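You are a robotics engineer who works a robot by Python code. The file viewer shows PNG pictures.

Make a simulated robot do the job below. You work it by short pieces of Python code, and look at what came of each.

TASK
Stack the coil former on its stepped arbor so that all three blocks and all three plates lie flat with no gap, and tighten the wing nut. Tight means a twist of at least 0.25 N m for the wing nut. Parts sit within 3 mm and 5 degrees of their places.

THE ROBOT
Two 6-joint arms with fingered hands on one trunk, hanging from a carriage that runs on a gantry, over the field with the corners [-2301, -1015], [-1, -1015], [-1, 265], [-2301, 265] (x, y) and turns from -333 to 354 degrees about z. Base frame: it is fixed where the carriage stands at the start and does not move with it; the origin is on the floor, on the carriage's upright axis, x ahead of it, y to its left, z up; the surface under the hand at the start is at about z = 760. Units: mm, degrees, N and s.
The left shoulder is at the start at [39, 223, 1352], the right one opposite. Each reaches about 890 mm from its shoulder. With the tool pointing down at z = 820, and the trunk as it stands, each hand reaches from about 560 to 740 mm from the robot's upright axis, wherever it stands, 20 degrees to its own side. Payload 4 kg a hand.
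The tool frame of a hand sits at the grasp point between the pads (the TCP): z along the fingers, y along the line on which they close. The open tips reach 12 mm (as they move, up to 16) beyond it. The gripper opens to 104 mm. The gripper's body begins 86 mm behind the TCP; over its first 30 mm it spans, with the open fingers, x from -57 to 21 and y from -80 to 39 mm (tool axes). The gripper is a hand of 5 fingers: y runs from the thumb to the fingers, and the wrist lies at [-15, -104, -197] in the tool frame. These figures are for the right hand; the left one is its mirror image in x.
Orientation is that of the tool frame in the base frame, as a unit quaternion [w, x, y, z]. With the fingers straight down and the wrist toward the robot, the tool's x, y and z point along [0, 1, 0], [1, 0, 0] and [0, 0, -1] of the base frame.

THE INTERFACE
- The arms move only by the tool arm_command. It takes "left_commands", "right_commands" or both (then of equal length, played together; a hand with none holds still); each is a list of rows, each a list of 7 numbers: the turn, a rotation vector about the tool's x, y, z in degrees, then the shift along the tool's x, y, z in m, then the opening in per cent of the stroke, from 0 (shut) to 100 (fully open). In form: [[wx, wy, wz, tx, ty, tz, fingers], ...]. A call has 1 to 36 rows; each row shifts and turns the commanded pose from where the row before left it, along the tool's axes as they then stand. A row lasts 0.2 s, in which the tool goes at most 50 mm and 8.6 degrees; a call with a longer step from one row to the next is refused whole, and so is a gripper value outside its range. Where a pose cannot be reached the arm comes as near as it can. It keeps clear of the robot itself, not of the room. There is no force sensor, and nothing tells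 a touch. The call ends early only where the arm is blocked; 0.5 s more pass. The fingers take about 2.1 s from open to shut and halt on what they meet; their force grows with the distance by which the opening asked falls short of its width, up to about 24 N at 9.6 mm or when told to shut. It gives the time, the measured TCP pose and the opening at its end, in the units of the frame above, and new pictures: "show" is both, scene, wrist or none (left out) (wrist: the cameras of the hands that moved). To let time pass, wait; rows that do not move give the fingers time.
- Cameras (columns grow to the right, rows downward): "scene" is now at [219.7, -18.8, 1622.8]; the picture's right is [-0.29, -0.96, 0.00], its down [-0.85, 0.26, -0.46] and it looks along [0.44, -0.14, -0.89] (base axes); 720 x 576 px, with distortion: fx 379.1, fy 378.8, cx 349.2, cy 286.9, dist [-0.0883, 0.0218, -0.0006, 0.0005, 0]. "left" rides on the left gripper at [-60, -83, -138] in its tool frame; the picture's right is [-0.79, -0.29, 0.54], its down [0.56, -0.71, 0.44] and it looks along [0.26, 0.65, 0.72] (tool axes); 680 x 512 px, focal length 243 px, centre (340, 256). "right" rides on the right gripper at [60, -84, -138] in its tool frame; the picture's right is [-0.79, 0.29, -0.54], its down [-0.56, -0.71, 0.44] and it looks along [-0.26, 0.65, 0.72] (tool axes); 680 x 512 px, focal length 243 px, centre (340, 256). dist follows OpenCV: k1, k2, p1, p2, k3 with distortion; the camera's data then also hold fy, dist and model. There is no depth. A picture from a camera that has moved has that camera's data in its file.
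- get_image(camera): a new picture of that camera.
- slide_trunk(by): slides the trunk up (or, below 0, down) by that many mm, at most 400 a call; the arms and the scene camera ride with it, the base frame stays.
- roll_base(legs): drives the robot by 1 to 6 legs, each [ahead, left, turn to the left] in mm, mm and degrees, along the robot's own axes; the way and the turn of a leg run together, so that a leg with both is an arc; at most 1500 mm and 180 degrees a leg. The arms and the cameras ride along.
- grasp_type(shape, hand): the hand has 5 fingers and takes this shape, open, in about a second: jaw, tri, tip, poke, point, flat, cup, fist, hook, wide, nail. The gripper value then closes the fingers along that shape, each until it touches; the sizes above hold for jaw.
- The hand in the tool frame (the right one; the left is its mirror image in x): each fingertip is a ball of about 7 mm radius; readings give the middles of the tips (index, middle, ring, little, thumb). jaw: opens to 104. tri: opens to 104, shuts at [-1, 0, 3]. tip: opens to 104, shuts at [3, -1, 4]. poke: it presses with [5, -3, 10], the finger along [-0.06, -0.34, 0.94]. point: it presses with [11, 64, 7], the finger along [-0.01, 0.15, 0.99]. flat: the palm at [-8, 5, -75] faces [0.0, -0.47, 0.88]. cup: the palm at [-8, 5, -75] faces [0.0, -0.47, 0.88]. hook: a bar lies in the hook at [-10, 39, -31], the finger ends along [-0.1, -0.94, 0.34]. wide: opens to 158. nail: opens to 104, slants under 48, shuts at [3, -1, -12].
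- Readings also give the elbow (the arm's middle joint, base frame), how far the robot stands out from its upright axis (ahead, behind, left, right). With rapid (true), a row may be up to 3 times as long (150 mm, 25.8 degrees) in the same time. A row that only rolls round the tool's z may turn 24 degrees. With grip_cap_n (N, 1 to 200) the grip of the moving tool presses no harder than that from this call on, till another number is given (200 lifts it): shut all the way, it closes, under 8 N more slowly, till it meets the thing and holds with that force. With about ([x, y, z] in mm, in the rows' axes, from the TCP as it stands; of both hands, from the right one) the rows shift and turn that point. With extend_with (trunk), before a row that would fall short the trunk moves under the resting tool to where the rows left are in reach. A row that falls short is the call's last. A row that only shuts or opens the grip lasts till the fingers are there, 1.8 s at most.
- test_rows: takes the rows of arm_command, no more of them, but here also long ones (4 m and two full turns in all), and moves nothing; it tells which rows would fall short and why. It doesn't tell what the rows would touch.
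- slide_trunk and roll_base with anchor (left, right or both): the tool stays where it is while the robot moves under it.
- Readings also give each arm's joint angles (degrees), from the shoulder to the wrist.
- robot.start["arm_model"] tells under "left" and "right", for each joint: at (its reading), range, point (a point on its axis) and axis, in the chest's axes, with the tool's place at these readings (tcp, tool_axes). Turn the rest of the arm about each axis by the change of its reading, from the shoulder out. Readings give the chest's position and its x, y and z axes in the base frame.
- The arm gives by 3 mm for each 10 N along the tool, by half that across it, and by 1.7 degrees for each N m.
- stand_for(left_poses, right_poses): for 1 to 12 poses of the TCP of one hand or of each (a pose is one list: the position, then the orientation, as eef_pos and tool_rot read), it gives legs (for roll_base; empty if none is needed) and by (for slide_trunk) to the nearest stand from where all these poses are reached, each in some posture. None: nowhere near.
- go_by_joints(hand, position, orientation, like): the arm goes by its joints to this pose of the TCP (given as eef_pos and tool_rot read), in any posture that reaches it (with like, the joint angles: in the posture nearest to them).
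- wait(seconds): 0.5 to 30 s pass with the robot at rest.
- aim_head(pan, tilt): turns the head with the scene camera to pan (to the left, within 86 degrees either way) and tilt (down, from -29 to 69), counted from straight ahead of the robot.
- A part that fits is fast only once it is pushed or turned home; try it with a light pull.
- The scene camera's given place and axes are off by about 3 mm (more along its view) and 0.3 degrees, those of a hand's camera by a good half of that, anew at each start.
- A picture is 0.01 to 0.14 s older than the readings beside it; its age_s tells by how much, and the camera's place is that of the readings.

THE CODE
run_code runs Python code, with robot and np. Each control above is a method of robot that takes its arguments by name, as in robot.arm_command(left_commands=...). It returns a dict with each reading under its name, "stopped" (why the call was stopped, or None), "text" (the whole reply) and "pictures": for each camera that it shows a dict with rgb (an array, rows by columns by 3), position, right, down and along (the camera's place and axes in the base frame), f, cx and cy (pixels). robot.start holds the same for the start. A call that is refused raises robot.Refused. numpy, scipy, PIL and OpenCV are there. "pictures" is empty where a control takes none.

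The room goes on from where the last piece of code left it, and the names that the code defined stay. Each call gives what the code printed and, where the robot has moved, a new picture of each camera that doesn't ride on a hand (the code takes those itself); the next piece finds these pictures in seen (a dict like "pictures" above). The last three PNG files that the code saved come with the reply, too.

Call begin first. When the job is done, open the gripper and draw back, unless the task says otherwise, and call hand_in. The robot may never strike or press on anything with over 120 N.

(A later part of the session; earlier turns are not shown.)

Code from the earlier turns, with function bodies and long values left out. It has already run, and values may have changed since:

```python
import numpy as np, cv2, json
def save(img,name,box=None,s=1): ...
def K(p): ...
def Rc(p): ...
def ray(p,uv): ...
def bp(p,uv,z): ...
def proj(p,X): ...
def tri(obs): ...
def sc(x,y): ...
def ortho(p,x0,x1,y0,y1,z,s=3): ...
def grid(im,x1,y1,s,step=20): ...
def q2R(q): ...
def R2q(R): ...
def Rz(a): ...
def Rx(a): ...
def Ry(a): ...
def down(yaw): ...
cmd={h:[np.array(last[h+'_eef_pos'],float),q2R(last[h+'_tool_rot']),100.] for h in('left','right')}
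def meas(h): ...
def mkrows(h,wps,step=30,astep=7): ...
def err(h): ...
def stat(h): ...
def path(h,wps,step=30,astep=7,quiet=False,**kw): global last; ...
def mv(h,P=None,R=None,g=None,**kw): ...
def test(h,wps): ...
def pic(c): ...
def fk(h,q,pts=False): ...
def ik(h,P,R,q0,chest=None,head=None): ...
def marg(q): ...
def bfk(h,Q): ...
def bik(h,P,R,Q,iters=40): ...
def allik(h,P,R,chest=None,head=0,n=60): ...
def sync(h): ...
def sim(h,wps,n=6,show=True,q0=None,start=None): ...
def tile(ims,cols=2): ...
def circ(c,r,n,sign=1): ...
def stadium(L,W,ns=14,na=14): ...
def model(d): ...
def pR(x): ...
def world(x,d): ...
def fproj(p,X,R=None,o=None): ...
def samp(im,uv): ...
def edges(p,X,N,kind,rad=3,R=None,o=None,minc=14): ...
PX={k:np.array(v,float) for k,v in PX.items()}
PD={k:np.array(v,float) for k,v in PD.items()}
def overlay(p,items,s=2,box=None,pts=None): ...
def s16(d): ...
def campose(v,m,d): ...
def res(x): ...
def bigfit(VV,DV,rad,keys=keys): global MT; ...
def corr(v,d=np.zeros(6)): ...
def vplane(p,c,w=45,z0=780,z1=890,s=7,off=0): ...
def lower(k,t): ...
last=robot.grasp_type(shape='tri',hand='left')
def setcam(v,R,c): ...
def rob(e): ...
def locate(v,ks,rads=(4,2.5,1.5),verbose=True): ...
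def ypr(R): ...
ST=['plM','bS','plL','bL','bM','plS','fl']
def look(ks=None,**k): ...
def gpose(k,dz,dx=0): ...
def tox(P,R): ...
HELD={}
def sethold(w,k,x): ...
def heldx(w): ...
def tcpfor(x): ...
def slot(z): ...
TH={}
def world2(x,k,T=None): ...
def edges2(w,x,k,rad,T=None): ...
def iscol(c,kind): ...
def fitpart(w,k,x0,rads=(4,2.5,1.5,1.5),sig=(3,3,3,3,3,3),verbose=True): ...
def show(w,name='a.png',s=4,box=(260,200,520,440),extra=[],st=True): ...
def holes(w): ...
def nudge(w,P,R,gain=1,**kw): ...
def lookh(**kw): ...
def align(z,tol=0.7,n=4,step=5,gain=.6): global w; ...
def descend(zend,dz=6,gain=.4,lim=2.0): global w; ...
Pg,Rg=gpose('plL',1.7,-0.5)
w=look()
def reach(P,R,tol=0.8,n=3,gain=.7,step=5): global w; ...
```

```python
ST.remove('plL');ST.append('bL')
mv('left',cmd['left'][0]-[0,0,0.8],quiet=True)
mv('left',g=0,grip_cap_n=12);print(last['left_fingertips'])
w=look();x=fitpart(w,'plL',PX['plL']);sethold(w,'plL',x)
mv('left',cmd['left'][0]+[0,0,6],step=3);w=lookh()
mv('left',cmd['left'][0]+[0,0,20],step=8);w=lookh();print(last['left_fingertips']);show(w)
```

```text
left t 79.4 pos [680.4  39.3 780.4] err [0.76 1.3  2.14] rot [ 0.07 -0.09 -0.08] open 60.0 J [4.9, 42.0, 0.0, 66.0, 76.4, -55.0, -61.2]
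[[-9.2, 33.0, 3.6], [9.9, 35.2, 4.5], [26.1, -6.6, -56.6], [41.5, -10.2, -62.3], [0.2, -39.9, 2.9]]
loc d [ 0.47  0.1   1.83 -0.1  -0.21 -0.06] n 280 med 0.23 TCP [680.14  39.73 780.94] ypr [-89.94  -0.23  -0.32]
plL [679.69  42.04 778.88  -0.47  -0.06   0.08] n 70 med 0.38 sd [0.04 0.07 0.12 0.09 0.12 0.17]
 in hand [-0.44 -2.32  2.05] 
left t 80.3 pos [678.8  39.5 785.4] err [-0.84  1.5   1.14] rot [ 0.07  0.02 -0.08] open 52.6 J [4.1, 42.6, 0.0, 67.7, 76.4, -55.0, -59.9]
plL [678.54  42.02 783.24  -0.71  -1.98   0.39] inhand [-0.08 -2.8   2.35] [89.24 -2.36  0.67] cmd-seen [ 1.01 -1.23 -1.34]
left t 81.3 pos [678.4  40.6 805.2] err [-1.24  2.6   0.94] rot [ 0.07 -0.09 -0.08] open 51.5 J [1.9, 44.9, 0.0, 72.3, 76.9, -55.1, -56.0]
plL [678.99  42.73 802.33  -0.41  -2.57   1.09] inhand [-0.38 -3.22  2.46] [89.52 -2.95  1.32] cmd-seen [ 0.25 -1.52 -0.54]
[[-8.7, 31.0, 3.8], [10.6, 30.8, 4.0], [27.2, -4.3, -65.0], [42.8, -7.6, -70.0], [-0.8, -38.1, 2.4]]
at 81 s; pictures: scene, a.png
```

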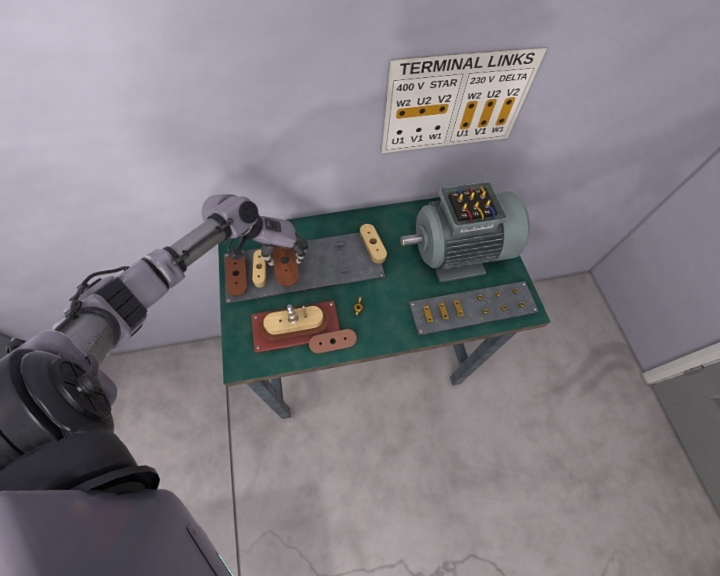

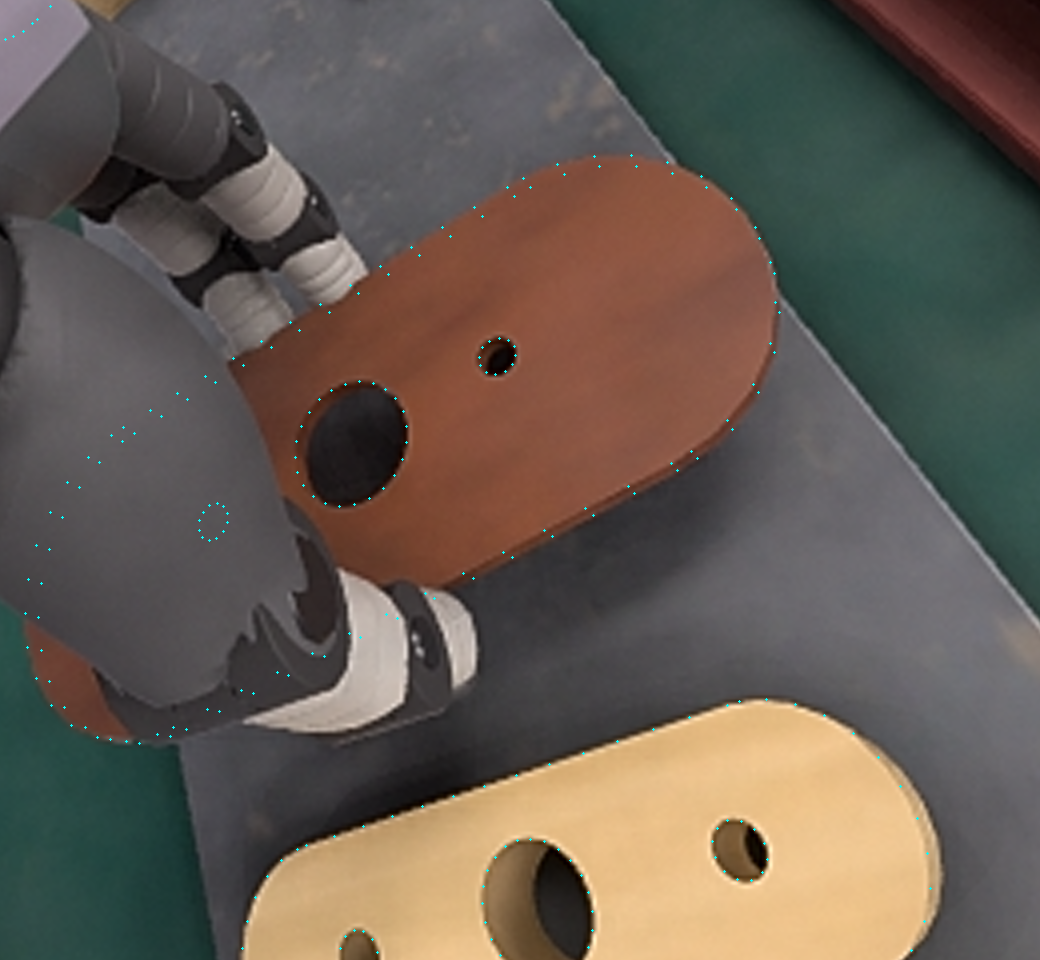

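```python
for k in('plL','plM','plS'):TH[k]=3.0
last=robot.wait(seconds=1);w=lookh()
def carry(z=905):
    global w
    P1,R1=tcpfor(slot(z))
    path('left',[(cmd['left'][0]*[1,1,0]+[0,0,895],None,None),([620,20,z+5],down(-60),None),([560,35,z+5],down(-25),None),(P1,R1,None)],step=20,astep=5)
    w=lookh();holes(w)
carry(900)
align(888,n=1,gain=1);show(w)
```

```text
plL [678.64  42.49 802.02  -0.36  -2.58   1.01] inhand [-0.38 -3.22  2.49] [89.57 -3.01  1.28] cmd-seen [ 0.6  -1.28 -0.26]
left t 87.6 pos [514.2  41.9 902.6] err [0.74 0.67 0.06] rot [ 0.27 -0.04 -0.23] open 51.5 J [-18.6, 10.6, 0.0, 122.3, -22.9, -83.7, 63.6]
plL [510.9   41.2  900.26  88.89  -0.23  -1.2 ] inhand [-0.34 -3.6   2.28] [88.71 -2.95  0.11] cmd-seen [-0.98 -0.43 -0.05]
  underside z 897.3  centre err [0.66 0.51] pin err [0.03 0.52] tilt [-0.23 -1.2 ]
plL [508.86  41.59 888.44  90.04  -0.18   0.07] inhand [-0.4  -3.68  2.07] [88.63 -2.93  0.16] cmd-seen [ 0.37 -1.38 -0.28]
  underside z 885.4  centre err [-1.44  0.9 ] pin err [-1.47  0.9 ] tilt [-0.18  0.07]
at 89 s; pictures: scene, a.png
```

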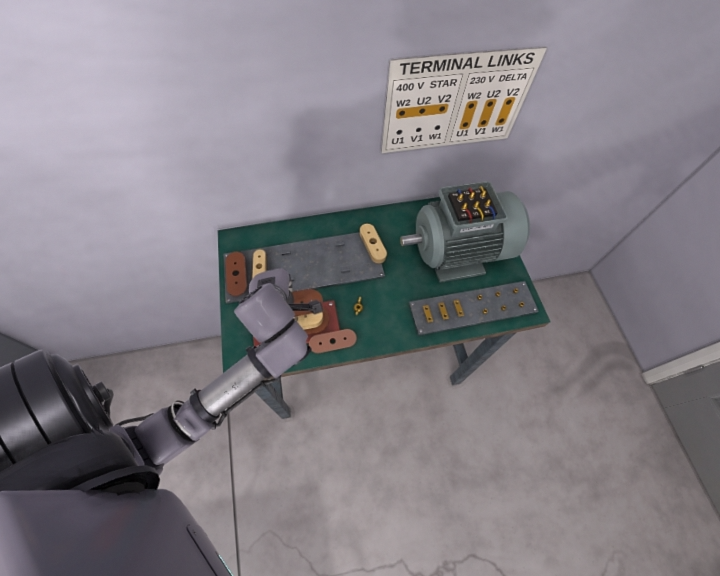

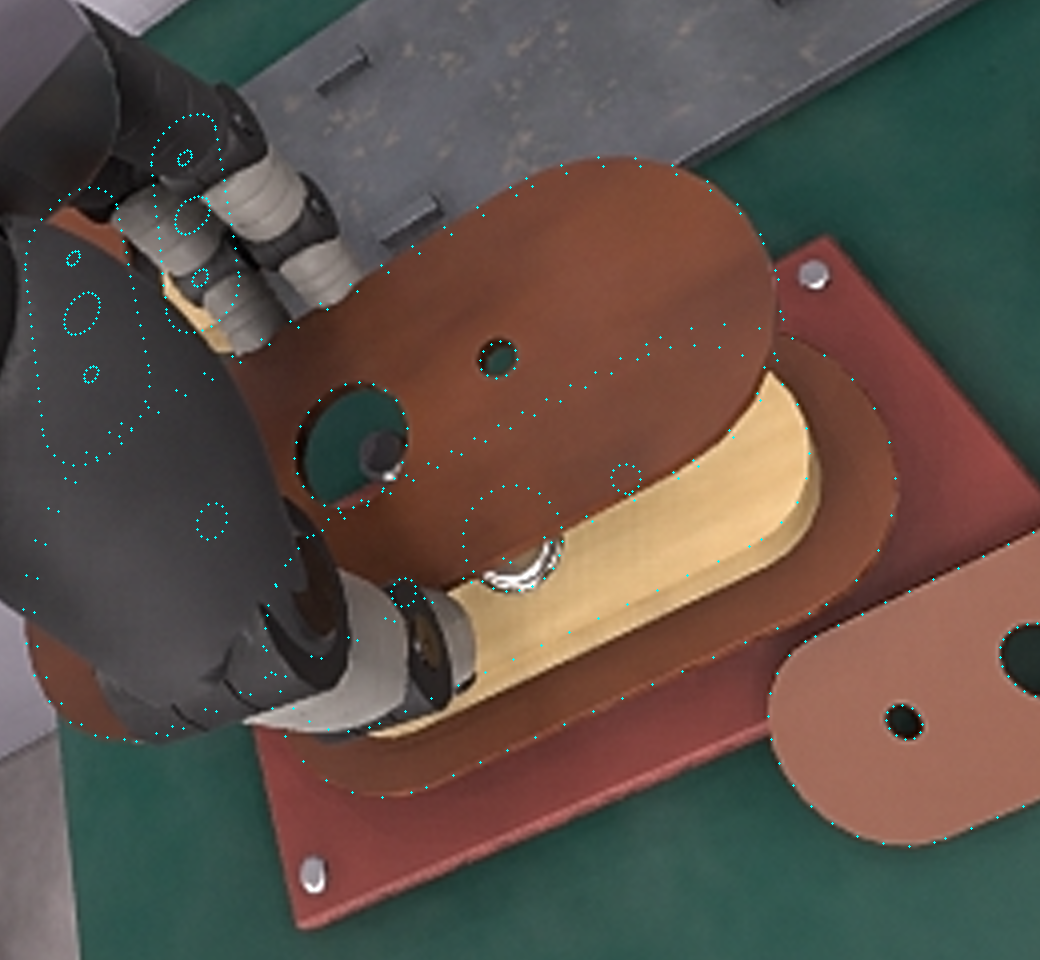

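```python
def world2(x,k,T=None):
    T=TH[k] if T is None else T
    P,N=model(PD[k]);P=np.vstack([P,P-[0,0,T]]);N=np.vstack([N,N]);R=pR(x)
    return P@R.T+x[:3],N@R.T
def edges2(w,x,k,rad,T=None):
    X,N=world2(x,k,T);ok,u,n=edges(w,X,N,k[0],rad,minc=8 if k[0]=='b' else 12)
    v=w['position']-X;v/=np.linalg.norm(v,axis=1)[:,None];f=(v*N).sum(1);m=len(X)//2
    if k[0]=='b': ok[m:]&=f[m:]>0.15;ok[m+56:]=False
    else: ok[m:]&=f[m:]>0;ok[:m]&=f[:m]<=0
    return ok,u,n
w=lookh();w=lookh();holes(w)
align(874,n=1,gain=.8);print(align(869.5,tol=.6))
show(w,st=False,s=5,box=(260,220,470,390))
```

```text
plL [509.16  41.76 887.67  90.95  -0.16   0.91] inhand [-0.22 -3.39  2.85] [89.54 -2.91  0.95] cmd-seen [ 0.36 -1.39 -0.3 ]
plL [509.16  41.77 887.64  90.95  -0.22   0.8 ] inhand [-0.21 -3.36  2.85] [89.53 -2.98  0.85] cmd-seen [ 0.39 -1.39 -0.27]
  underside z 884.6  centre err [-1.18  1.08] pin err [-0.74  1.08] tilt [-0.22  0.8 ]
plL [511.98  42.51 874.36  90.23   0.05  -0.  ] inhand [-0.2  -3.35  2.93] [89.66 -3.11  0.71] cmd-seen [-1.5  -2.99 -0.71]
  underside z 871.4  centre err [1.68 1.81] pin err [1.74 1.81] tilt [ 0.05 -0.  ]
plL [510.5   40.61 869.49  90.11   0.13   0.2 ] inhand [-0.22 -3.3   2.86] [89.48 -2.99  0.92] cmd-seen [-0.99 -2.2  -0.63]
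  underside z 866.5  centre err [ 0.19 -0.1 ] pin err [ 0.2 -0.1] tilt [0.13 0.2 ]
True
at 90 s; pictures: scene, a.png
```

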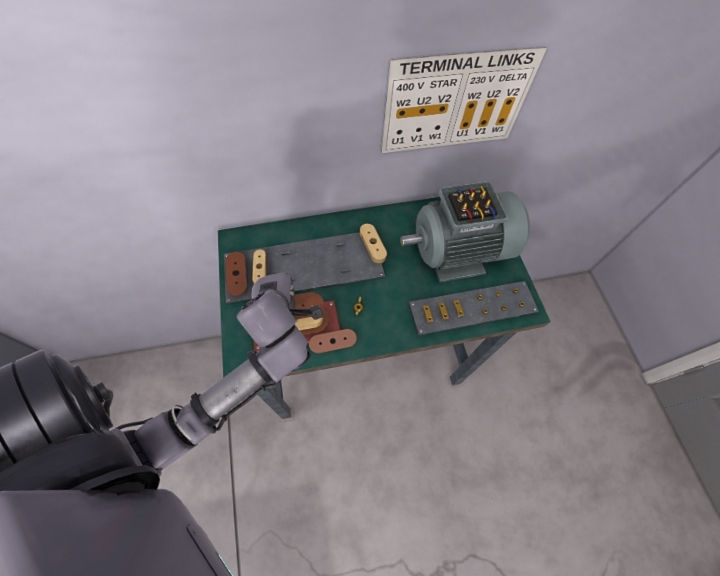

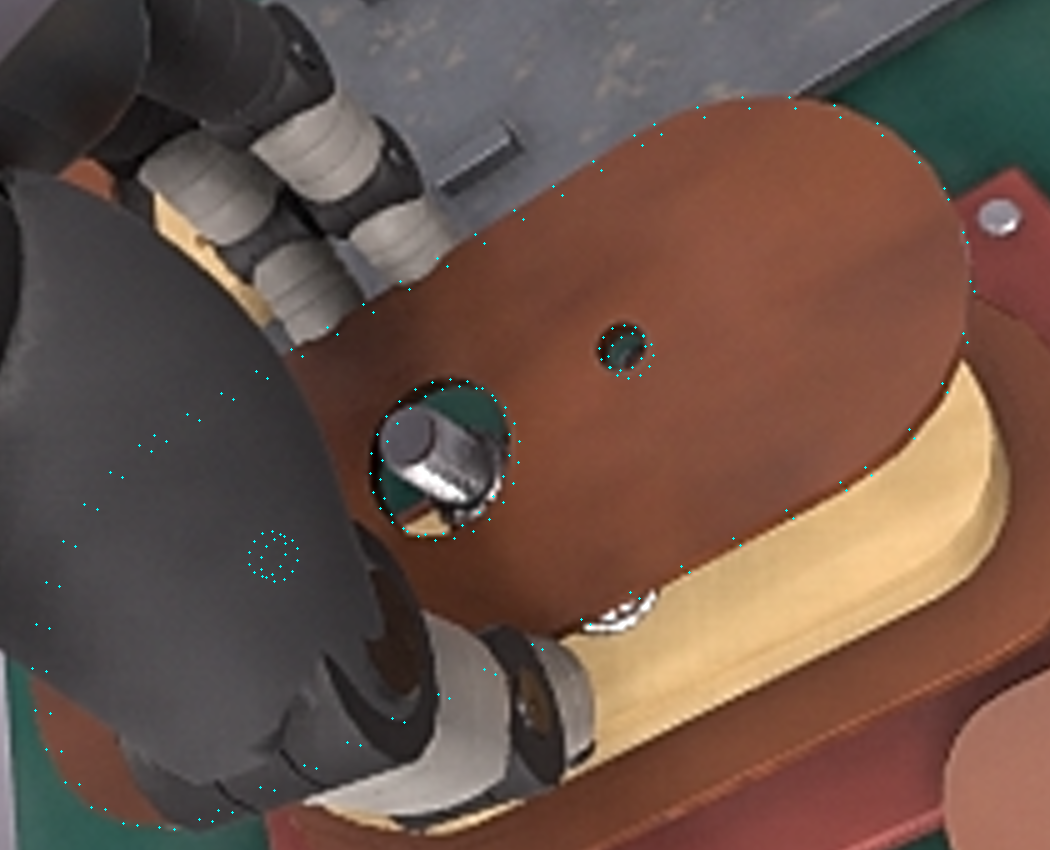

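```python
def edges2(w,x,k,rad,T=None):
    X,N=world2(x,k,T);ok,u,n=edges(w,X,N,k[0],rad,minc=8 if k[0]=='b' else 12)
    v=w['position']-X;v/=np.linalg.norm(v,axis=1)[:,None];f=(v*N).sum(1);m=len(X)//2
    ok[m:]&=f[m:]>0.15;ok[m+56:]=False
    if k[0]!='b': ok[:56]&=f[:56]<=0.15
    return ok,u,n
x=w['x']
for T in(0,1,2,3):
    TH['plL']=T;fitpart(w,'plL',x)
TH['plL']=3
w=lookh();holes(w)
show(w,st=False,s=5,box=(260,220,470,390))
```

```text
plL [510.02  40.48 870.18  89.3    0.42  -0.56] n 68 med 0.52 sd [0.07 0.05 0.13 0.09 0.12 0.2 ]
plL [510.25  40.59 869.85  89.57   0.35  -0.32] n 69 med 0.48 sd [0.06 0.04 0.12 0.08 0.12 0.19]
plL [510.4   40.62 869.71  89.75   0.28   0.05] n 68 med 0.44 sd [0.06 0.04 0.11 0.08 0.12 0.19]
plL [510.52  40.62 869.7   89.87   0.32   0.68] n 68 med 0.41 sd [0.06 0.04 0.11 0.08 0.12 0.19]
plL [510.53  40.61 869.75  89.86   0.25   0.56] inhand [-0.23 -3.27  2.6 ] [89.22 -2.87  1.28] cmd-seen [-0.98 -2.2  -0.63]
  underside z 866.8  centre err [ 0.2 -0.1] pin err [ 0.08 -0.1 ] tilt [0.25 0.56]
at 90 s; pictures: a.png
```

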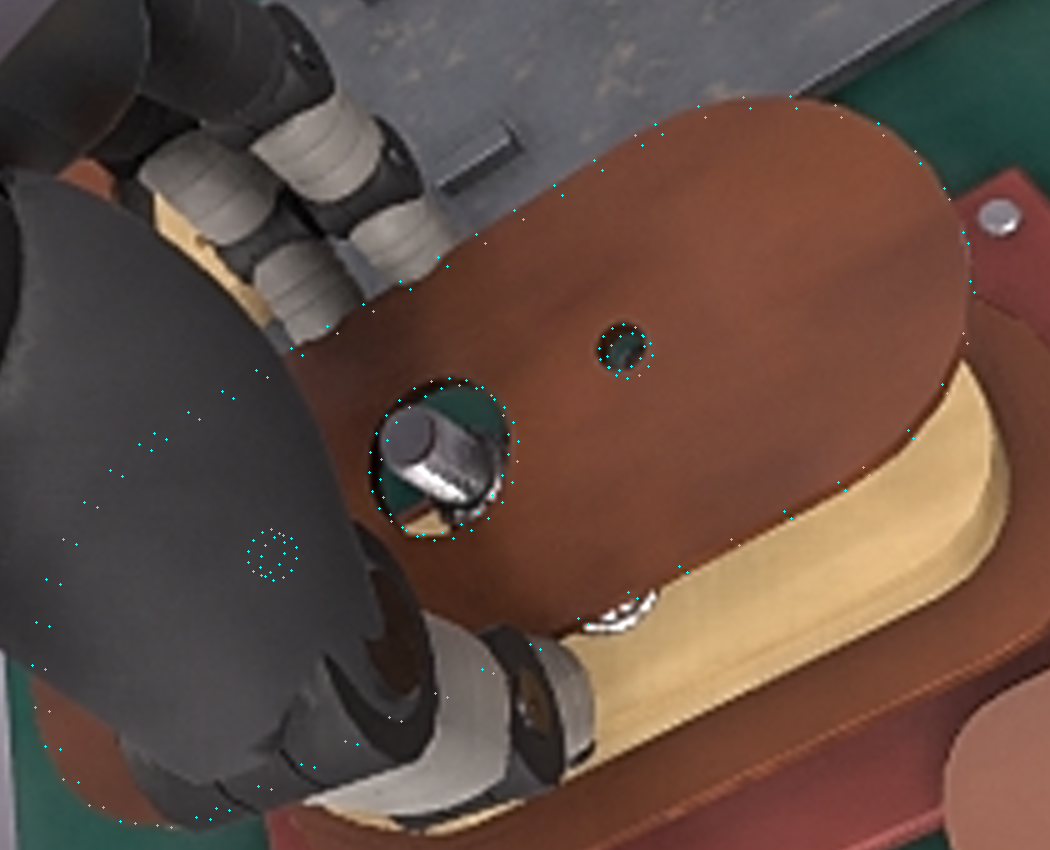

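```python
ok=True
for i in range(2):
    mv('left',cmd['left'][0]-[0,0,4],step=2,quiet=True);w=lookh();holes(w)
    if np.abs(w['x'][4:]).max()>2: ok=False;break
if ok: print(descend(819,dz=7))
show(w,st=False)
```

```text
plL [510.53  39.81 865.76  90.     4.74   0.34] inhand [ 0.03 -3.28  2.22] [89.41  1.6   1.05] cmd-seen [-0.99 -1.12 -0.27]
  underside z 862.8  centre err [ 0.21 -1.14] pin err [ 0.16 -1.04] tilt [4.74 0.34]
at 91 s; pictures: scene, a.png
```

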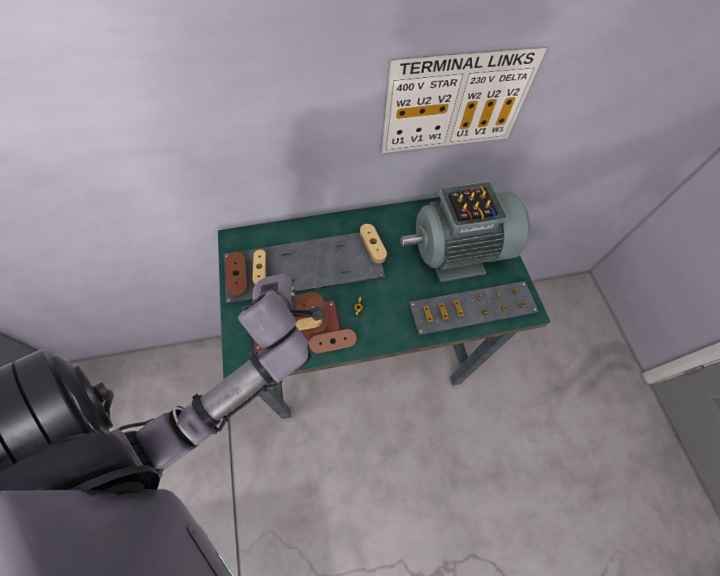

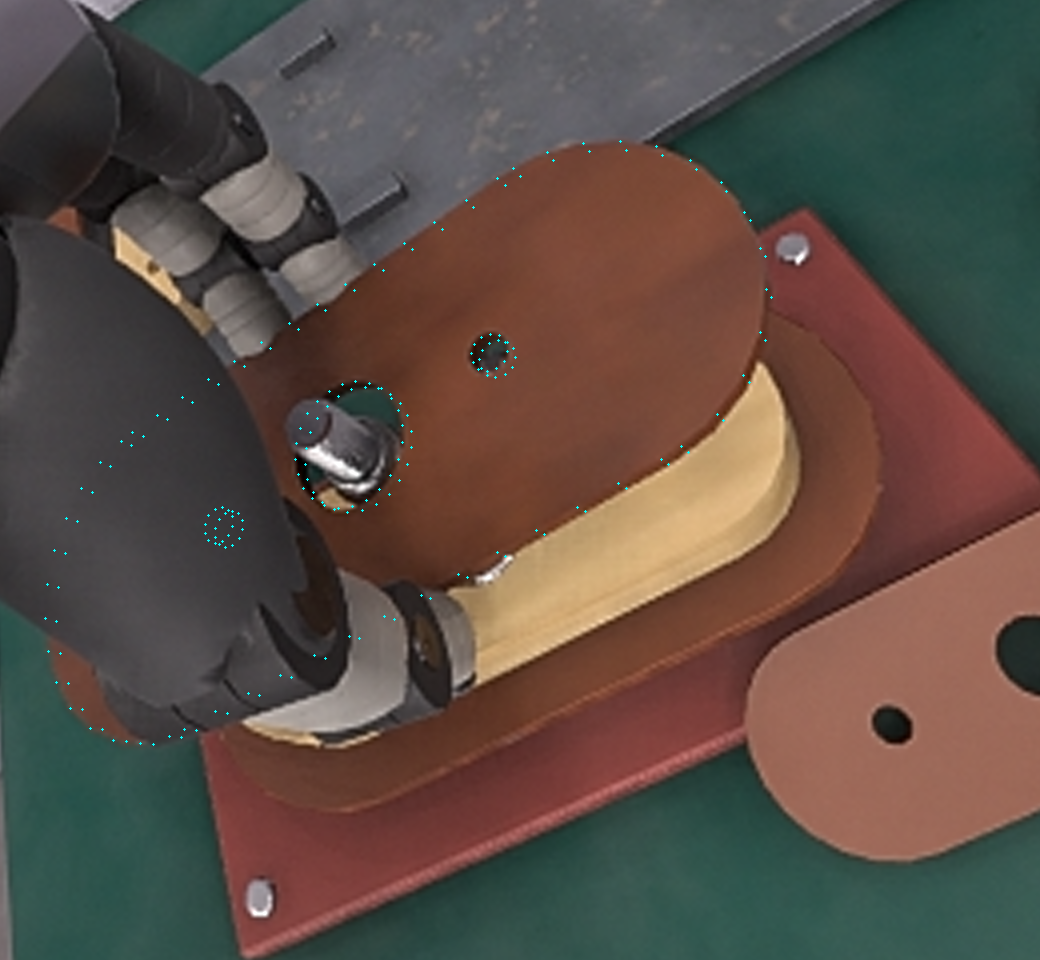

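```python
w=lookh();holes(w)
print(align(869.3,tol=.4,n=6))
show(w,st=False,s=5,box=(260,220,470,390))
```

```text
plL [510.57  39.85 865.75  89.94   4.82   0.43] inhand [ 0.07 -3.24  2.23] [89.35  1.68  1.15] cmd-seen [-1.   -1.12 -0.27]
  underside z 862.8  centre err [ 0.25 -1.1 ] pin err [ 0.17 -1.  ] tilt [4.82 0.43]
plL [510.31  40.   869.31  89.85  -2.49   0.64] inhand [-0.2  -3.31  2.56] [89.2  -2.76  1.43] cmd-seen [-0.98 -1.03 -0.59]
  underside z 866.3  centre err [-0.02 -0.56] pin err [-0.15 -0.54] tilt [-2.49  0.64]
plL [510.21  39.87 867.88  90.87  -1.71  -0.2 ] inhand [-0.71 -3.55  2.63] [90.2  -3.36  1.12] cmd-seen [-1.1  -0.99  0.76]
  underside z 864.9  centre err [-0.08 -0.74] pin err [ 0.32 -0.72] tilt [-1.71 -0.2 ]
plL [510.15  41.97 869.35  89.71  -0.14   0.03] inhand [-0.33 -3.54  2.41] [89.58 -2.82  1.22] cmd-seen [-0.99 -2.2   0.91]
  underside z 866.3  centre err [-0.15  1.28] pin err [-0.35  1.28] tilt [-0.14  0.03]
plL [510.95  40.84 869.55  89.66  -0.15   0.25] inhand [-0.35 -3.54  2.39] [89.54 -2.82  1.34] cmd-seen [-1.71 -1.84  0.69]
  underside z 866.6  centre err [0.64 0.15] pin err [0.42 0.15] tilt [-0.15  0.25]
plL [509.81  40.97 869.14  90.21  -0.09  -0.46] inhand [-0.34 -3.53  2.43] [89.59 -2.9   1.16] cmd-seen [-0.93 -2.06  0.79]
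  underside z 866.1  centre err [-0.46  0.27] pin err [-0.41  0.27] tilt [-0.09 -0.46]
plL [509.64  40.59 869.07  90.11   0.26   0.22] inhand [-0.37 -3.53  2.29] [89.5  -2.83  1.39] cmd-seen [-0.47 -1.88  1.17]
  underside z 866.1  centre err [-0.67 -0.12] pin err [-0.66 -0.12] tilt [0.26 0.22]
False
at 94 s; pictures: scene, a.png
```

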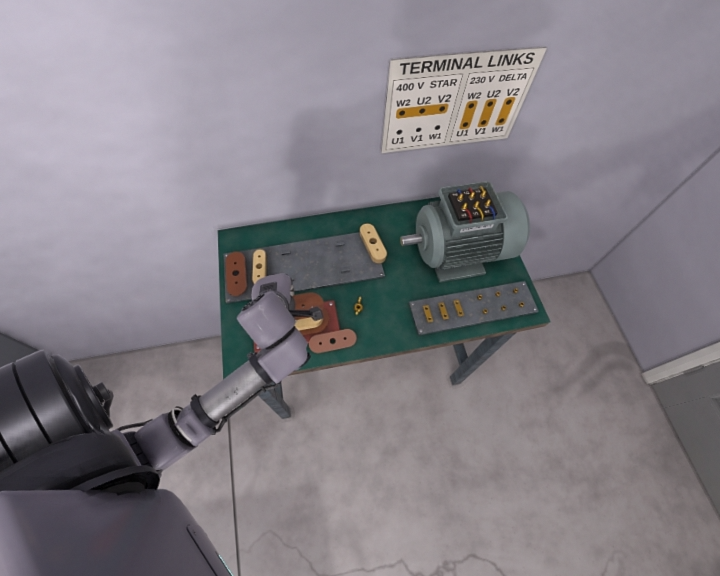

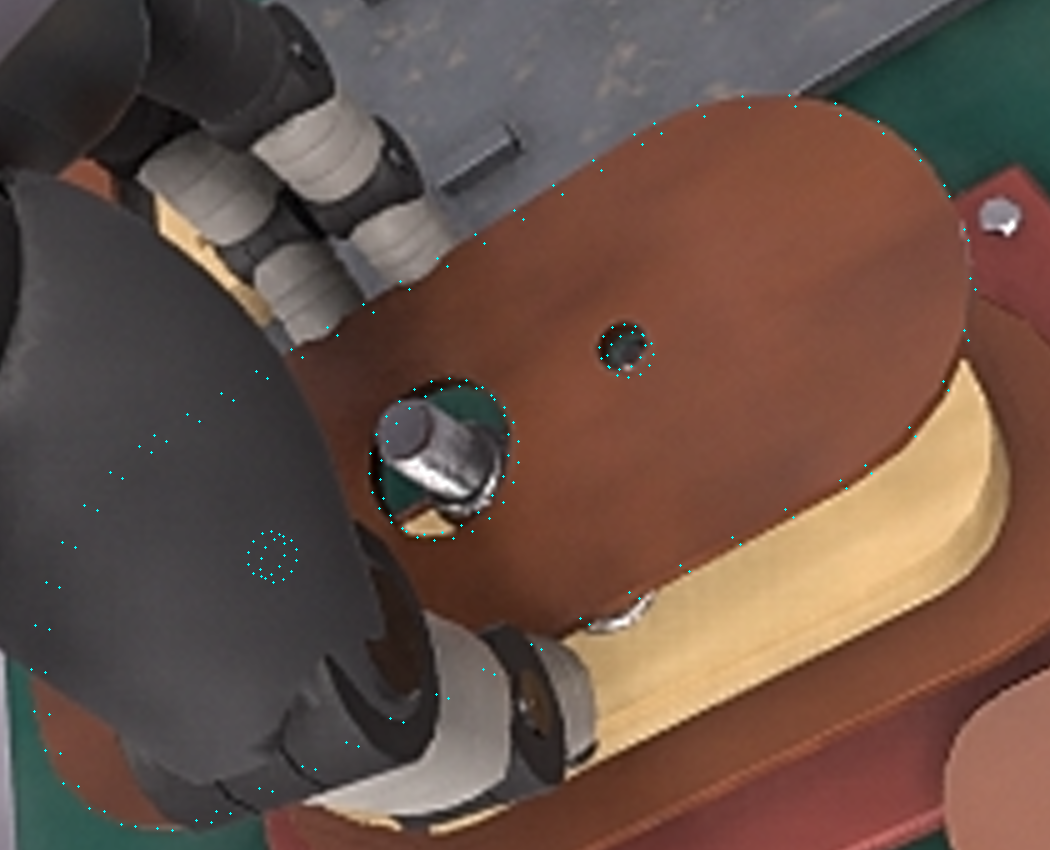

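```python
def pinz(w):
    x=w['x'];R=pR(x);return (x[:3]-TH[HELD['k']]*R[:,2]-29.7*R[:,0])[2]
def enter(dz=4.5,n=6):
    global w
    a,b=holes(w);d=dz
    for i in range(n):
        mv('left',cmd['left'][0]-np.r_[b*.7,d],step=2,quiet=True);d=0;w=lookh();a,b=holes(w);print('  pin end z',pinz(w).round(1))
        if abs(w['x'][4])<1.5:
            if pinz(w)<862.3: return True
            d=1.5
    return False
if enter(): print(descend(819,dz=7))
show(w,st=False)
```

```text
underside z 866.1  centre err [-0.67 -0.12] pin err [-0.66 -0.12] tilt [0.26 0.22]
plL [511.06  41.11 865.56  89.85   3.77   0.08] inhand [-0.   -3.49  2.4 ] [89.32  0.54  1.11] cmd-seen [-1.4  -1.96  0.05]
  underside z 862.6  centre err [0.75 0.22] pin err [0.63 0.28] tilt [3.77 0.08]
  pin end z 864.5
plL [510.9   41.16 865.62  89.88   3.92   0.03] inhand [-0.03 -3.55  2.34] [89.34  0.67  1.05] cmd-seen [-1.74 -2.23  0.06]
  underside z 862.6  centre err [0.59 0.25] pin err [0.48 0.32] tilt [3.92 0.03]
  pin end z 864.6
plL [510.71  40.11 865.15  89.97   0.27   0.16] inhand [-0.27 -3.45  2.55] [89.37 -2.9   1.22] cmd-seen [-1.77 -1.66  0.32]
  underside z 862.1  centre err [ 0.4  -0.61] pin err [ 0.34 -0.61] tilt [0.27 0.16]
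  pin end z 862.3
plL [509.62  41.15 858.55  90.12   0.57   0.01] inhand [-0.33 -3.6   2.57] [89.46 -2.55  1.11] cmd-seen [-0.99 -2.53 -0.09]
  underside z 855.6  centre err [-0.68  0.42] pin err [-0.67  0.42] tilt [0.57 0.01]
plL [510.67  40.06 850.98  89.72  -0.41  -0.36] inhand [-0.27 -3.54  2.66] [89.57 -3.08  0.8 ] cmd-seen [-1.72 -1.51  0.4 ]
  underside z 848.0  centre err [ 0.39 -0.62] pin err [ 0.19 -0.62] tilt [-0.41 -0.36]
plL [509.97  40.54 843.87  89.53  -0.1   -0.15] inhand [-0.24 -3.62  2.35] [89.38 -2.74  1.06] cmd-seen [-1.24 -1.68  0.78]
  underside z 840.9  centre err [-0.33 -0.16] pin err [-0.62 -0.16] tilt [-0.1  -0.15]
plL [509.53  41.16 836.97  90.2   -0.22  -0.44] inhand [-0.25 -3.56  2.61] [89.57 -2.97  0.69] cmd-seen [-0.6  -2.28  0.42]
  underside z 834.0  centre err [-0.75  0.48] pin err [-0.7   0.48] tilt [-0.22 -0.44]
plL [509.83  41.05 831.2   89.36   0.48  -1.1 ] inhand [-0.11 -4.19  1.79] [88.7  -2.18  0.15] cmd-seen [-1.23 -2.19 -0.04]
  underside z 828.2  centre err [-0.41  0.32] pin err [-0.79  0.32] tilt [ 0.48 -1.1 ]
plL [510.91  40.39 823.33  90.21  -0.69  -0.55] inhand [-0.23 -3.39  2.82] [89.54 -3.25  0.08] cmd-seen [-1.32 -1.8  -0.23]
  underside z 820.3  centre err [ 0.64 -0.28] pin err [ 0.69 -0.27] tilt [-0.69 -0.55]
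plL [510.73  41.01 819.71  90.2   -0.25   0.15] inhand [-0.15 -3.49  2.87] [89.55 -3.27  0.24] cmd-seen [-1.49 -2.24 -0.99]
  underside z 816.7  centre err [0.42 0.32] pin err [0.48 0.32] tilt [-0.25  0.15]
True
at 102 s; pictures: scene, a.png
```

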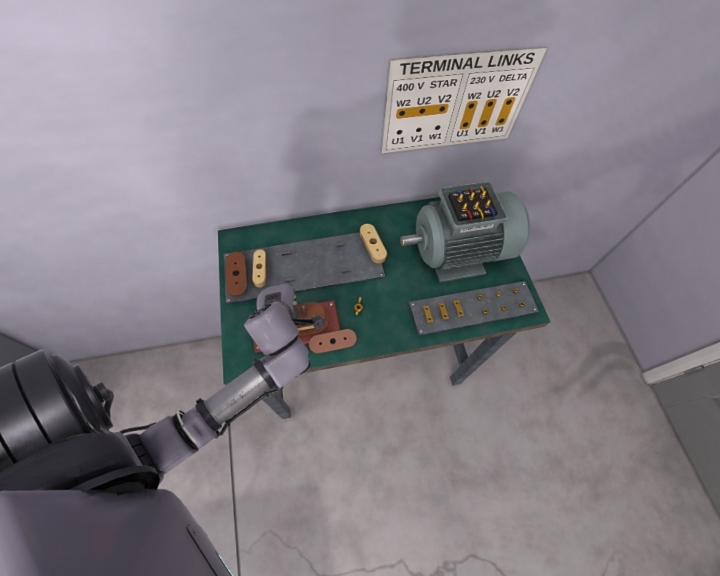

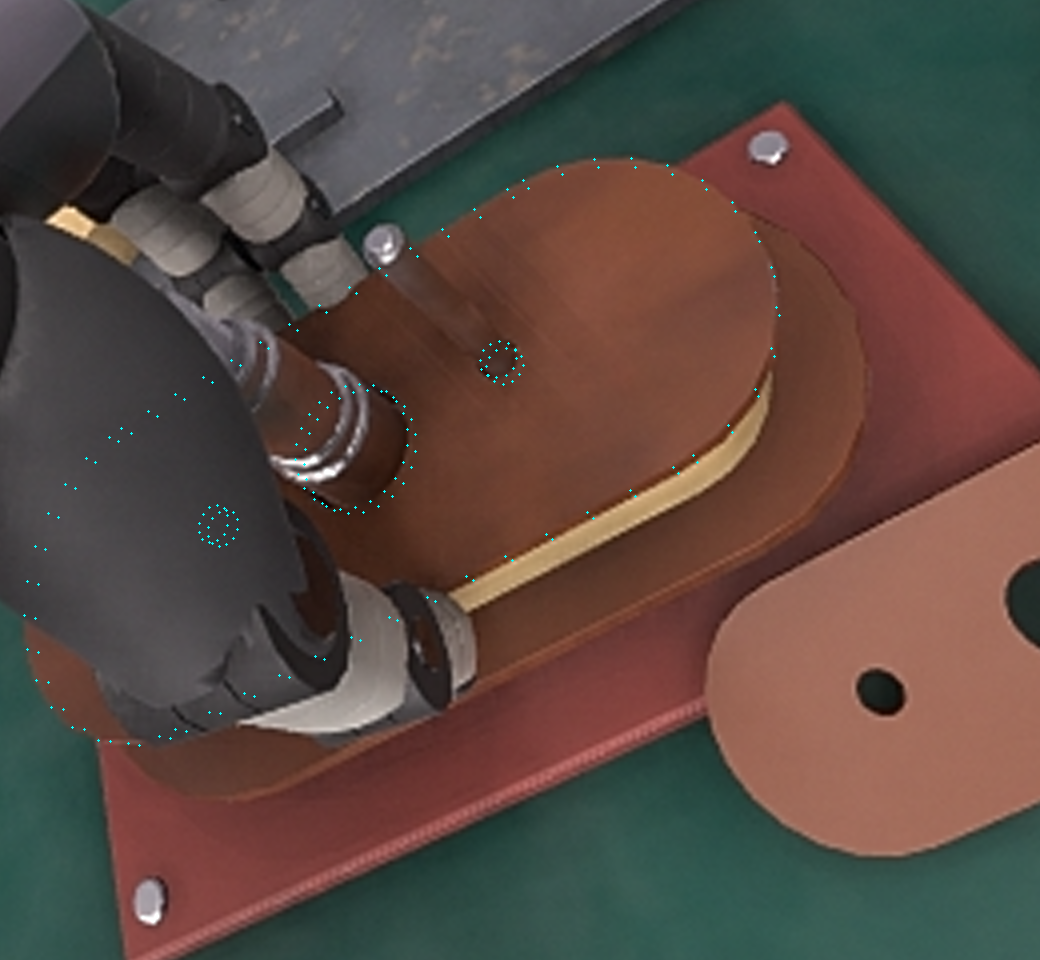

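```python
print(descend(812.6,dz=3))
show(w,st=False);print(last['left_fingertips'])
```

```text
plL [509.87  40.85 816.71  89.84   0.25   0.91] inhand [-0.16 -3.44  2.4 ] [89.2  -2.74  1.08] cmd-seen [-0.75 -2.18 -0.52]
  underside z 813.7  centre err [-0.48  0.14] pin err [-0.61  0.14] tilt [0.25 0.91]
plL [509.97  40.95 814.33  89.94   0.73   0.19] inhand [-0.06 -3.75  2.18] [89.31 -2.43  0.77] cmd-seen [-1.   -2.25 -0.9 ]
  underside z 811.3  centre err [-0.34  0.22] pin err [-0.42  0.22] tilt [0.73 0.19]
plL [509.94  40.75 814.28  90.58   0.79   0.29] inhand [-0.34 -4.16  1.05] [89.96 -1.97  0.93] cmd-seen [-1.26 -2.37 -1.43]
  underside z 811.3  centre err [-0.37  0.01] pin err [-0.12  0.01] tilt [0.79 0.29]
resist
False
[[-8.1, 30.6, 3.8], [10.4, 29.9, 2.9], [27.4, -4.0, -65.8], [42.6, -7.1, -70.9], [-1.0, -39.6, 2.9]]
at 105 s; pictures: scene, a.png
```

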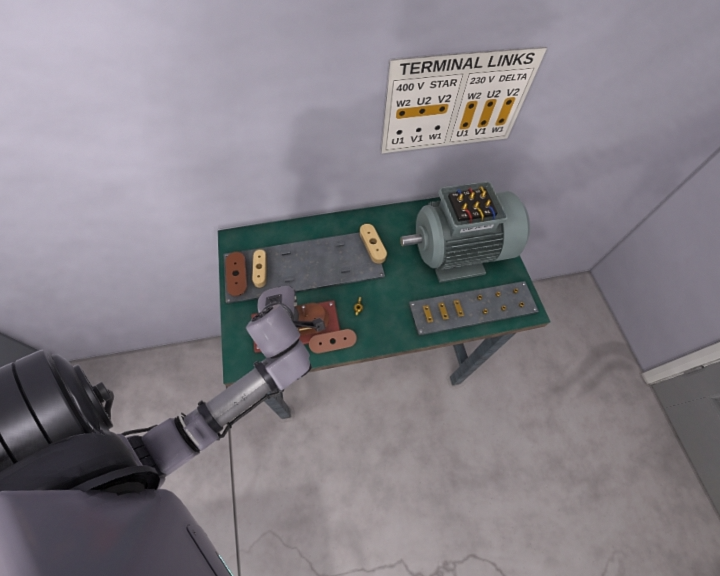

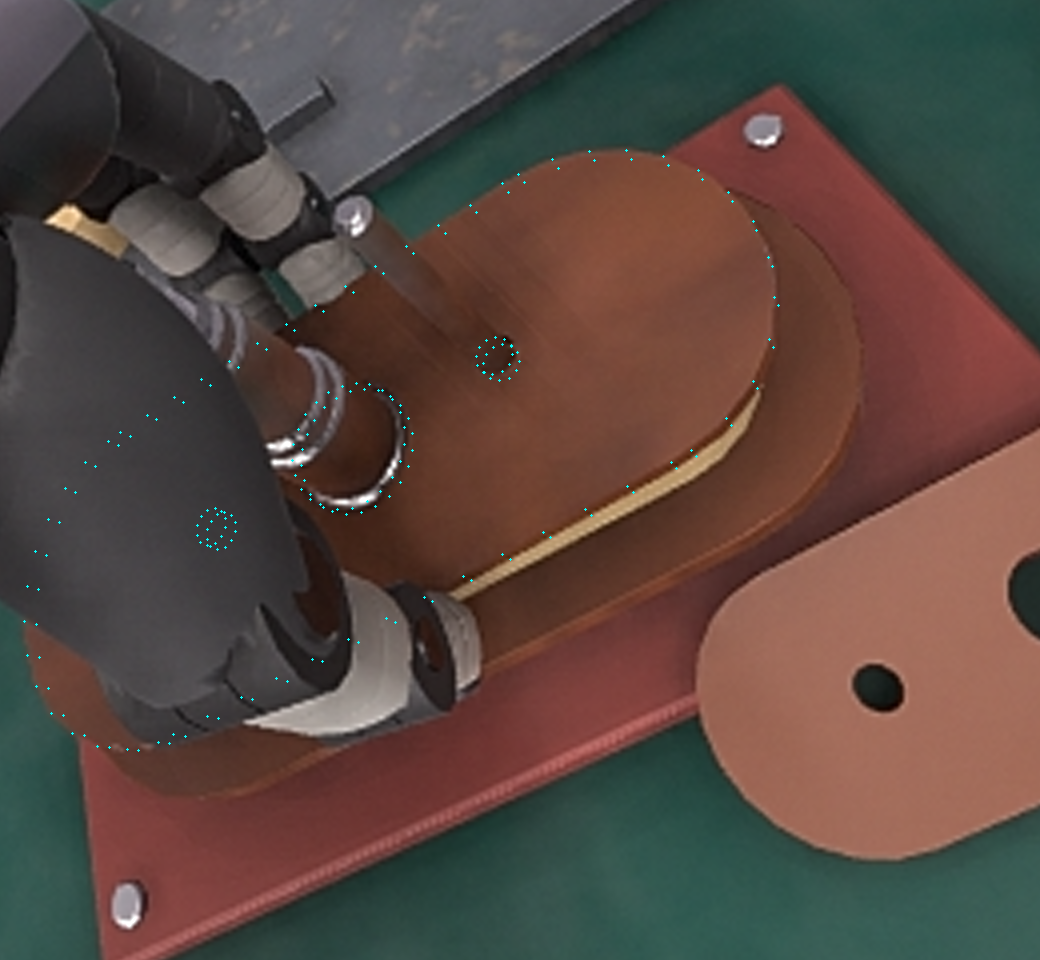

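```python
mv('left',g=70);w=look();PX['plL']=fitpart(w,'plL',slot(814))
mv('left',cmd['left'][0]*[1,1,0]+[0,0,905],step=15);w=look();PX['plL']=fitpart(w,'plL',PX['plL'])
ST.remove('bL');ST.append('plL')
ws=[([560,40,910],down(-25),None),([625,20,890],down(-60),None),([680,-20,800],down(-90),None)]
path('left',ws,step=25,astep=6)
w=look();fitpart(w,'plL',PX['plL'])
save(w['rgb'],'a.png',(440,60,680,400),3.5)
```

```text
left t 106.1 pos [512.3  41.3 813.9] err [-0.53  2.48 -0.03] rot [ 0.62  0.09 -0.23] open 72.8 J [-19.2, 7.8, 0.0, 106.4, -26.5, -68.8, 69.9]
loc d [ 0.4  -0.23  0.92 -0.05 -0.07  0.04] n 226 med 0.21 TCP [513.96  41.18 814.33] ypr [ 0.63 -0.6  -2.7 ]
plL [510.06  40.62 814.25  90.65   0.55  -0.16] n 53 med 0.41 sd [0.07 0.05 0.13 0.09 0.14 0.22]
left t 107.9 pos [512.3  41.4 904.5] err [-0.53  2.58 -0.5 ] rot [ 0.37  0.01 -0.31] open 72.8 J [-17.7, 10.3, 0.0, 122.5, -22.6, -85.1, 63.2]
loc d [ 0.6   0.01  0.85 -0.02 -0.15 -0.01] n 257 med 0.21 TCP [513.44  39.54 904.72] ypr [ 0.65 -0.65 -2.71]
plL [510.51  40.39 813.58  90.94  -0.2   -0.72] n 65 med 0.39 sd [0.09 0.06 0.27 0.14 0.34 0.34]
left t 111.6 pos [679.3 -17.8 800. ] err [-0.7  2.2  0. ] rot [ 0.23  0.23 -0.34] open 72.8 J [11.6, 37.2, 0.0, 67.0, 66.6, -59.1, -55.3]
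loc d [ 0.35  0.16  0.54 -0.17  0.01 -0.09] n 121 med 0.2 TCP [679.29 -17.92 800.53] ypr [-90.37   0.07  -0.19]
plL [510.82  40.54 813.47  90.63   0.64   0.33] n 19 med 0.17 sd [0.27 0.13 0.35 0.2  0.23 0.22]
at 112 s; pictures: scene, a.png
```

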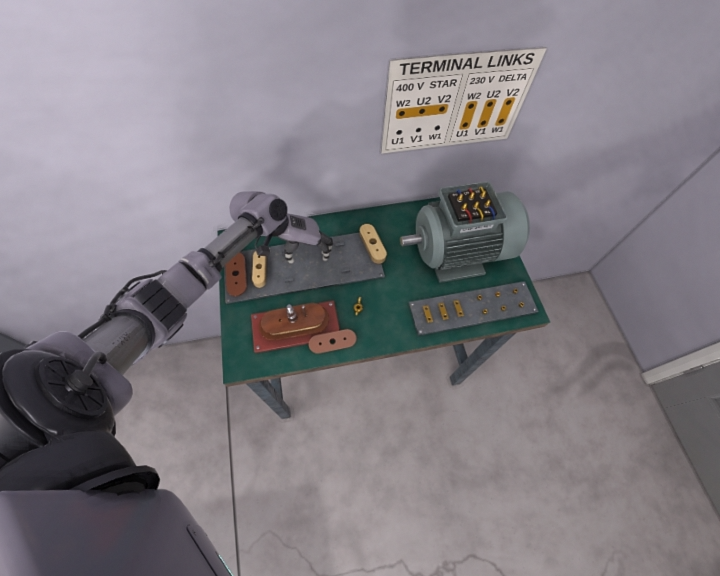

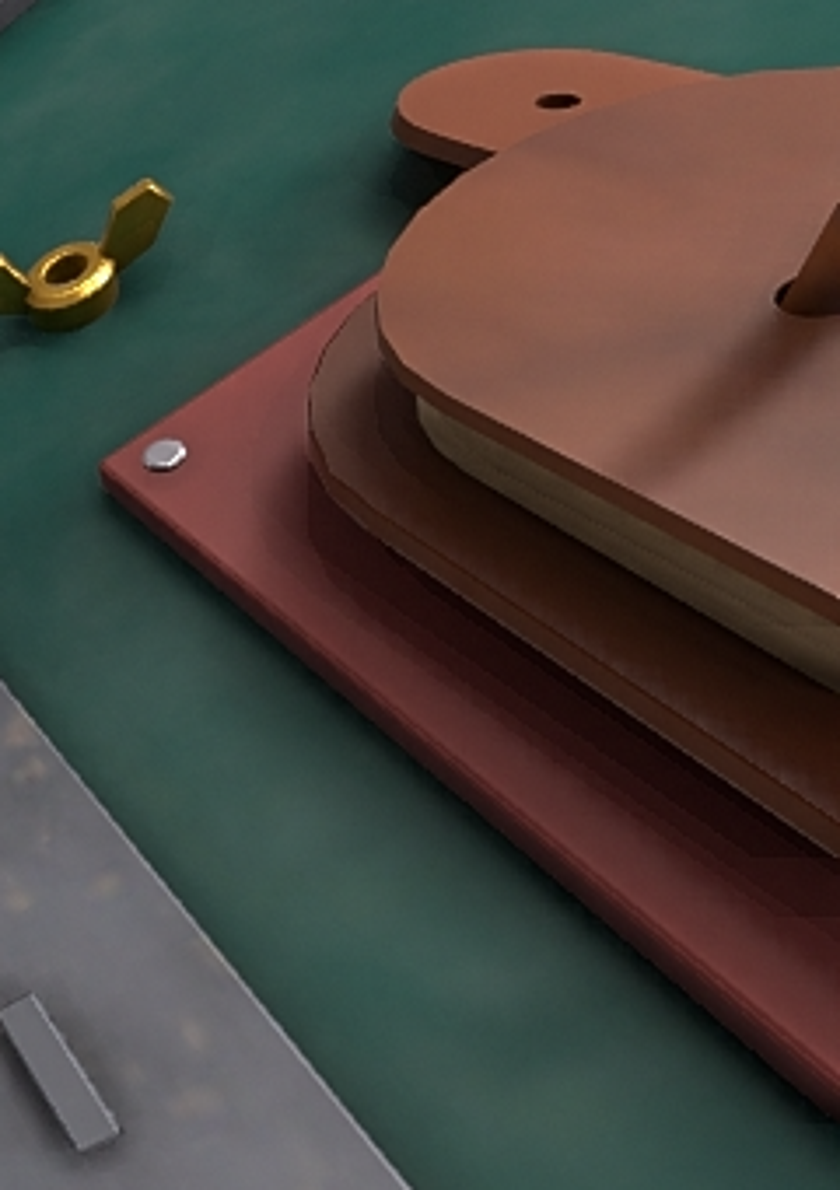

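```python
def vstrip(p,x,y0,y1,z0,z1,s=8):
    ys=np.arange(y0,y1,1/s);zs=np.arange(z1,z0,-1/s);Y,Z=np.meshgrid(ys,zs)
    uv=fproj(p,np.c_[np.full(Y.size,x),Y.ravel(),Z.ravel()]).reshape(Y.shape+(2,)).astype(np.float32)
    im=cv2.remap(p['rgb'],uv[...,0],uv[...,1],cv2.INTER_CUBIC);im=np.clip(255*(im/255.)**.6,0,255).astype(np.uint8)
    for z in range(int(z0),int(z1)):
        v=int((z1-z)*s);cv2.line(im,(0,v),(12 if z%5==0 else 5,v),(255,255,0),1)
        if z%5==0:cv2.putText(im,str(z),(14,v+4),0,.4,(255,255,0),1)
    return im
save(np.hstack([vstrip(w,510.3+29.3,-5,25,775,825,12),vstrip(w,510.3+23.9,-5,25,775,825,12),vstrip(w,510.3+35.7,-5,25,775,825,12)]),'a.png')
```

```text
at 112 s; pictures: a.png
```

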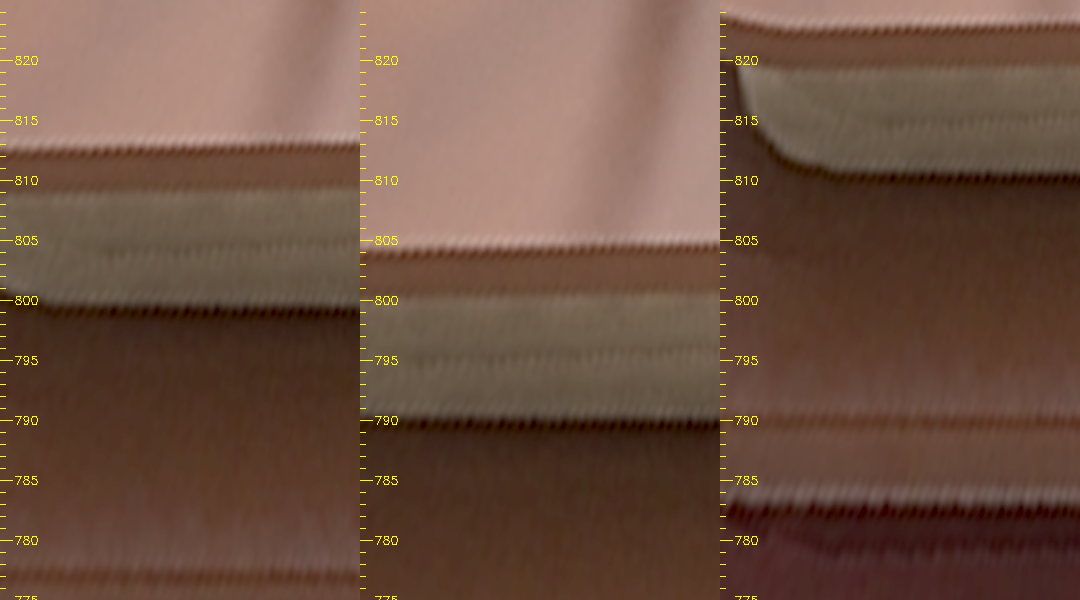

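```python
for k in('plL','plM','plS'):TH[k]=3.9
PX['plL']=np.array([510.3,40.55,813.7,90.7,0,0])
Pg,Rg=gpose('bM',-2.5,-0.5)
for z in(1350,1300,1250,1200,1150):
    print(z,[q.round() for q in allik('left',Pg,Rg,np.array([-1,131,z]),-58.7) if q[5]<0],[q.round() for q in allik('left',Pg+[0,0,100],Rg,np.array([-1,131,z]),-58.7) if q[5]<0])
```

```text
1350 [] [array([ 39.,  22.,   0.,  52.,  39., -63., -39.])]
1300 [array([ 44.,  20.,   0.,  36.,  42., -54., -48.])] [array([ 38.,  23.,   0.,  62.,  38., -70., -33.])]
1250 [array([ 39.,  22.,   0.,  52.,  39., -63., -39.])] [array([ 39.,  25.,   0.,  69.,  38., -77., -29.])]
1200 [array([ 38.,  23.,   0.,  62.,  38., -70., -33.])] [array([ 41.,  26.,   0.,  74.,  39., -83., -26.])]
1150 [array([ 39.,  25.,   0.,  69.,  38., -77., -29.])] [array([ 45.,  27.,   0.,  77.,  39., -89., -23.])]
at 112 s; pictures: none, as the robot has not moved
```

```python
mv('left',[670,-60,960],down(-85),55)
def slide(by):
    global last
    last=robot.slide_trunk(by=by);print(last['stopped'],last['chest position'],last['left_eef_pos'],cmd['left'][0]+[0,0,by]);sync('left');sync('right')
slide(-90)
ws=[(Pg+[-5,15,85],Rg,None)]
sim('left',ws+[(Pg,None,None)]);path('left',ws,step=20)
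w=look();fitpart(w,'bM',PX['bM']);save(overlay(w,[world(PX[k],PD[k])[0] for k in ST],2),'a.png')
```

```text
left t 113.2 pos [667.2 -57.4 960.3] err [-2.8  2.6  0.3] rot [ 0.47 -0.32 -0.07] open 56.9 J [9.1, 46.6, 0.0, 95.8, 60.9, -69.0, -23.1]
None [-0.5, 129.9, 1261.9] [666.9, -58.2, 870.4] [670. -60. 870.]
[ 698.2  -179.2   870.17] [ 34.  26.   0.  71.  40. -74. -29.] ok True marg 39 elbow [ 442.  118. 1023.]
[ 703.2  -194.2   785.17] [ 39.  21.   0.  50.  39. -61. -41.] ok True marg 43 elbow [ 434.   84. 1032.]
left t 116.8 pos [ 697.5 -179.1  869.7] err [-0.7   0.1  -0.47] rot [-0.04  0.46 -0.2 ] open 56.9 J [34.7, 26.0, 0.0, 70.2, 40.6, -74.4, -29.8]
loc d [-0.09  0.83 -0.03  0.12  0.01  0.04] n 90 med 0.18 TCP [ 698.7  -177.66  869.03] ypr [-79.94   0.18  -0.46]
bM [ 703.98 -194.55  786.75   10.02    0.05   -0.06] n 105 med 0.21 sd [0.07 0.08 0.2  0.14 0.27 0.18]
at 117 s; pictures: scene, a.png
```

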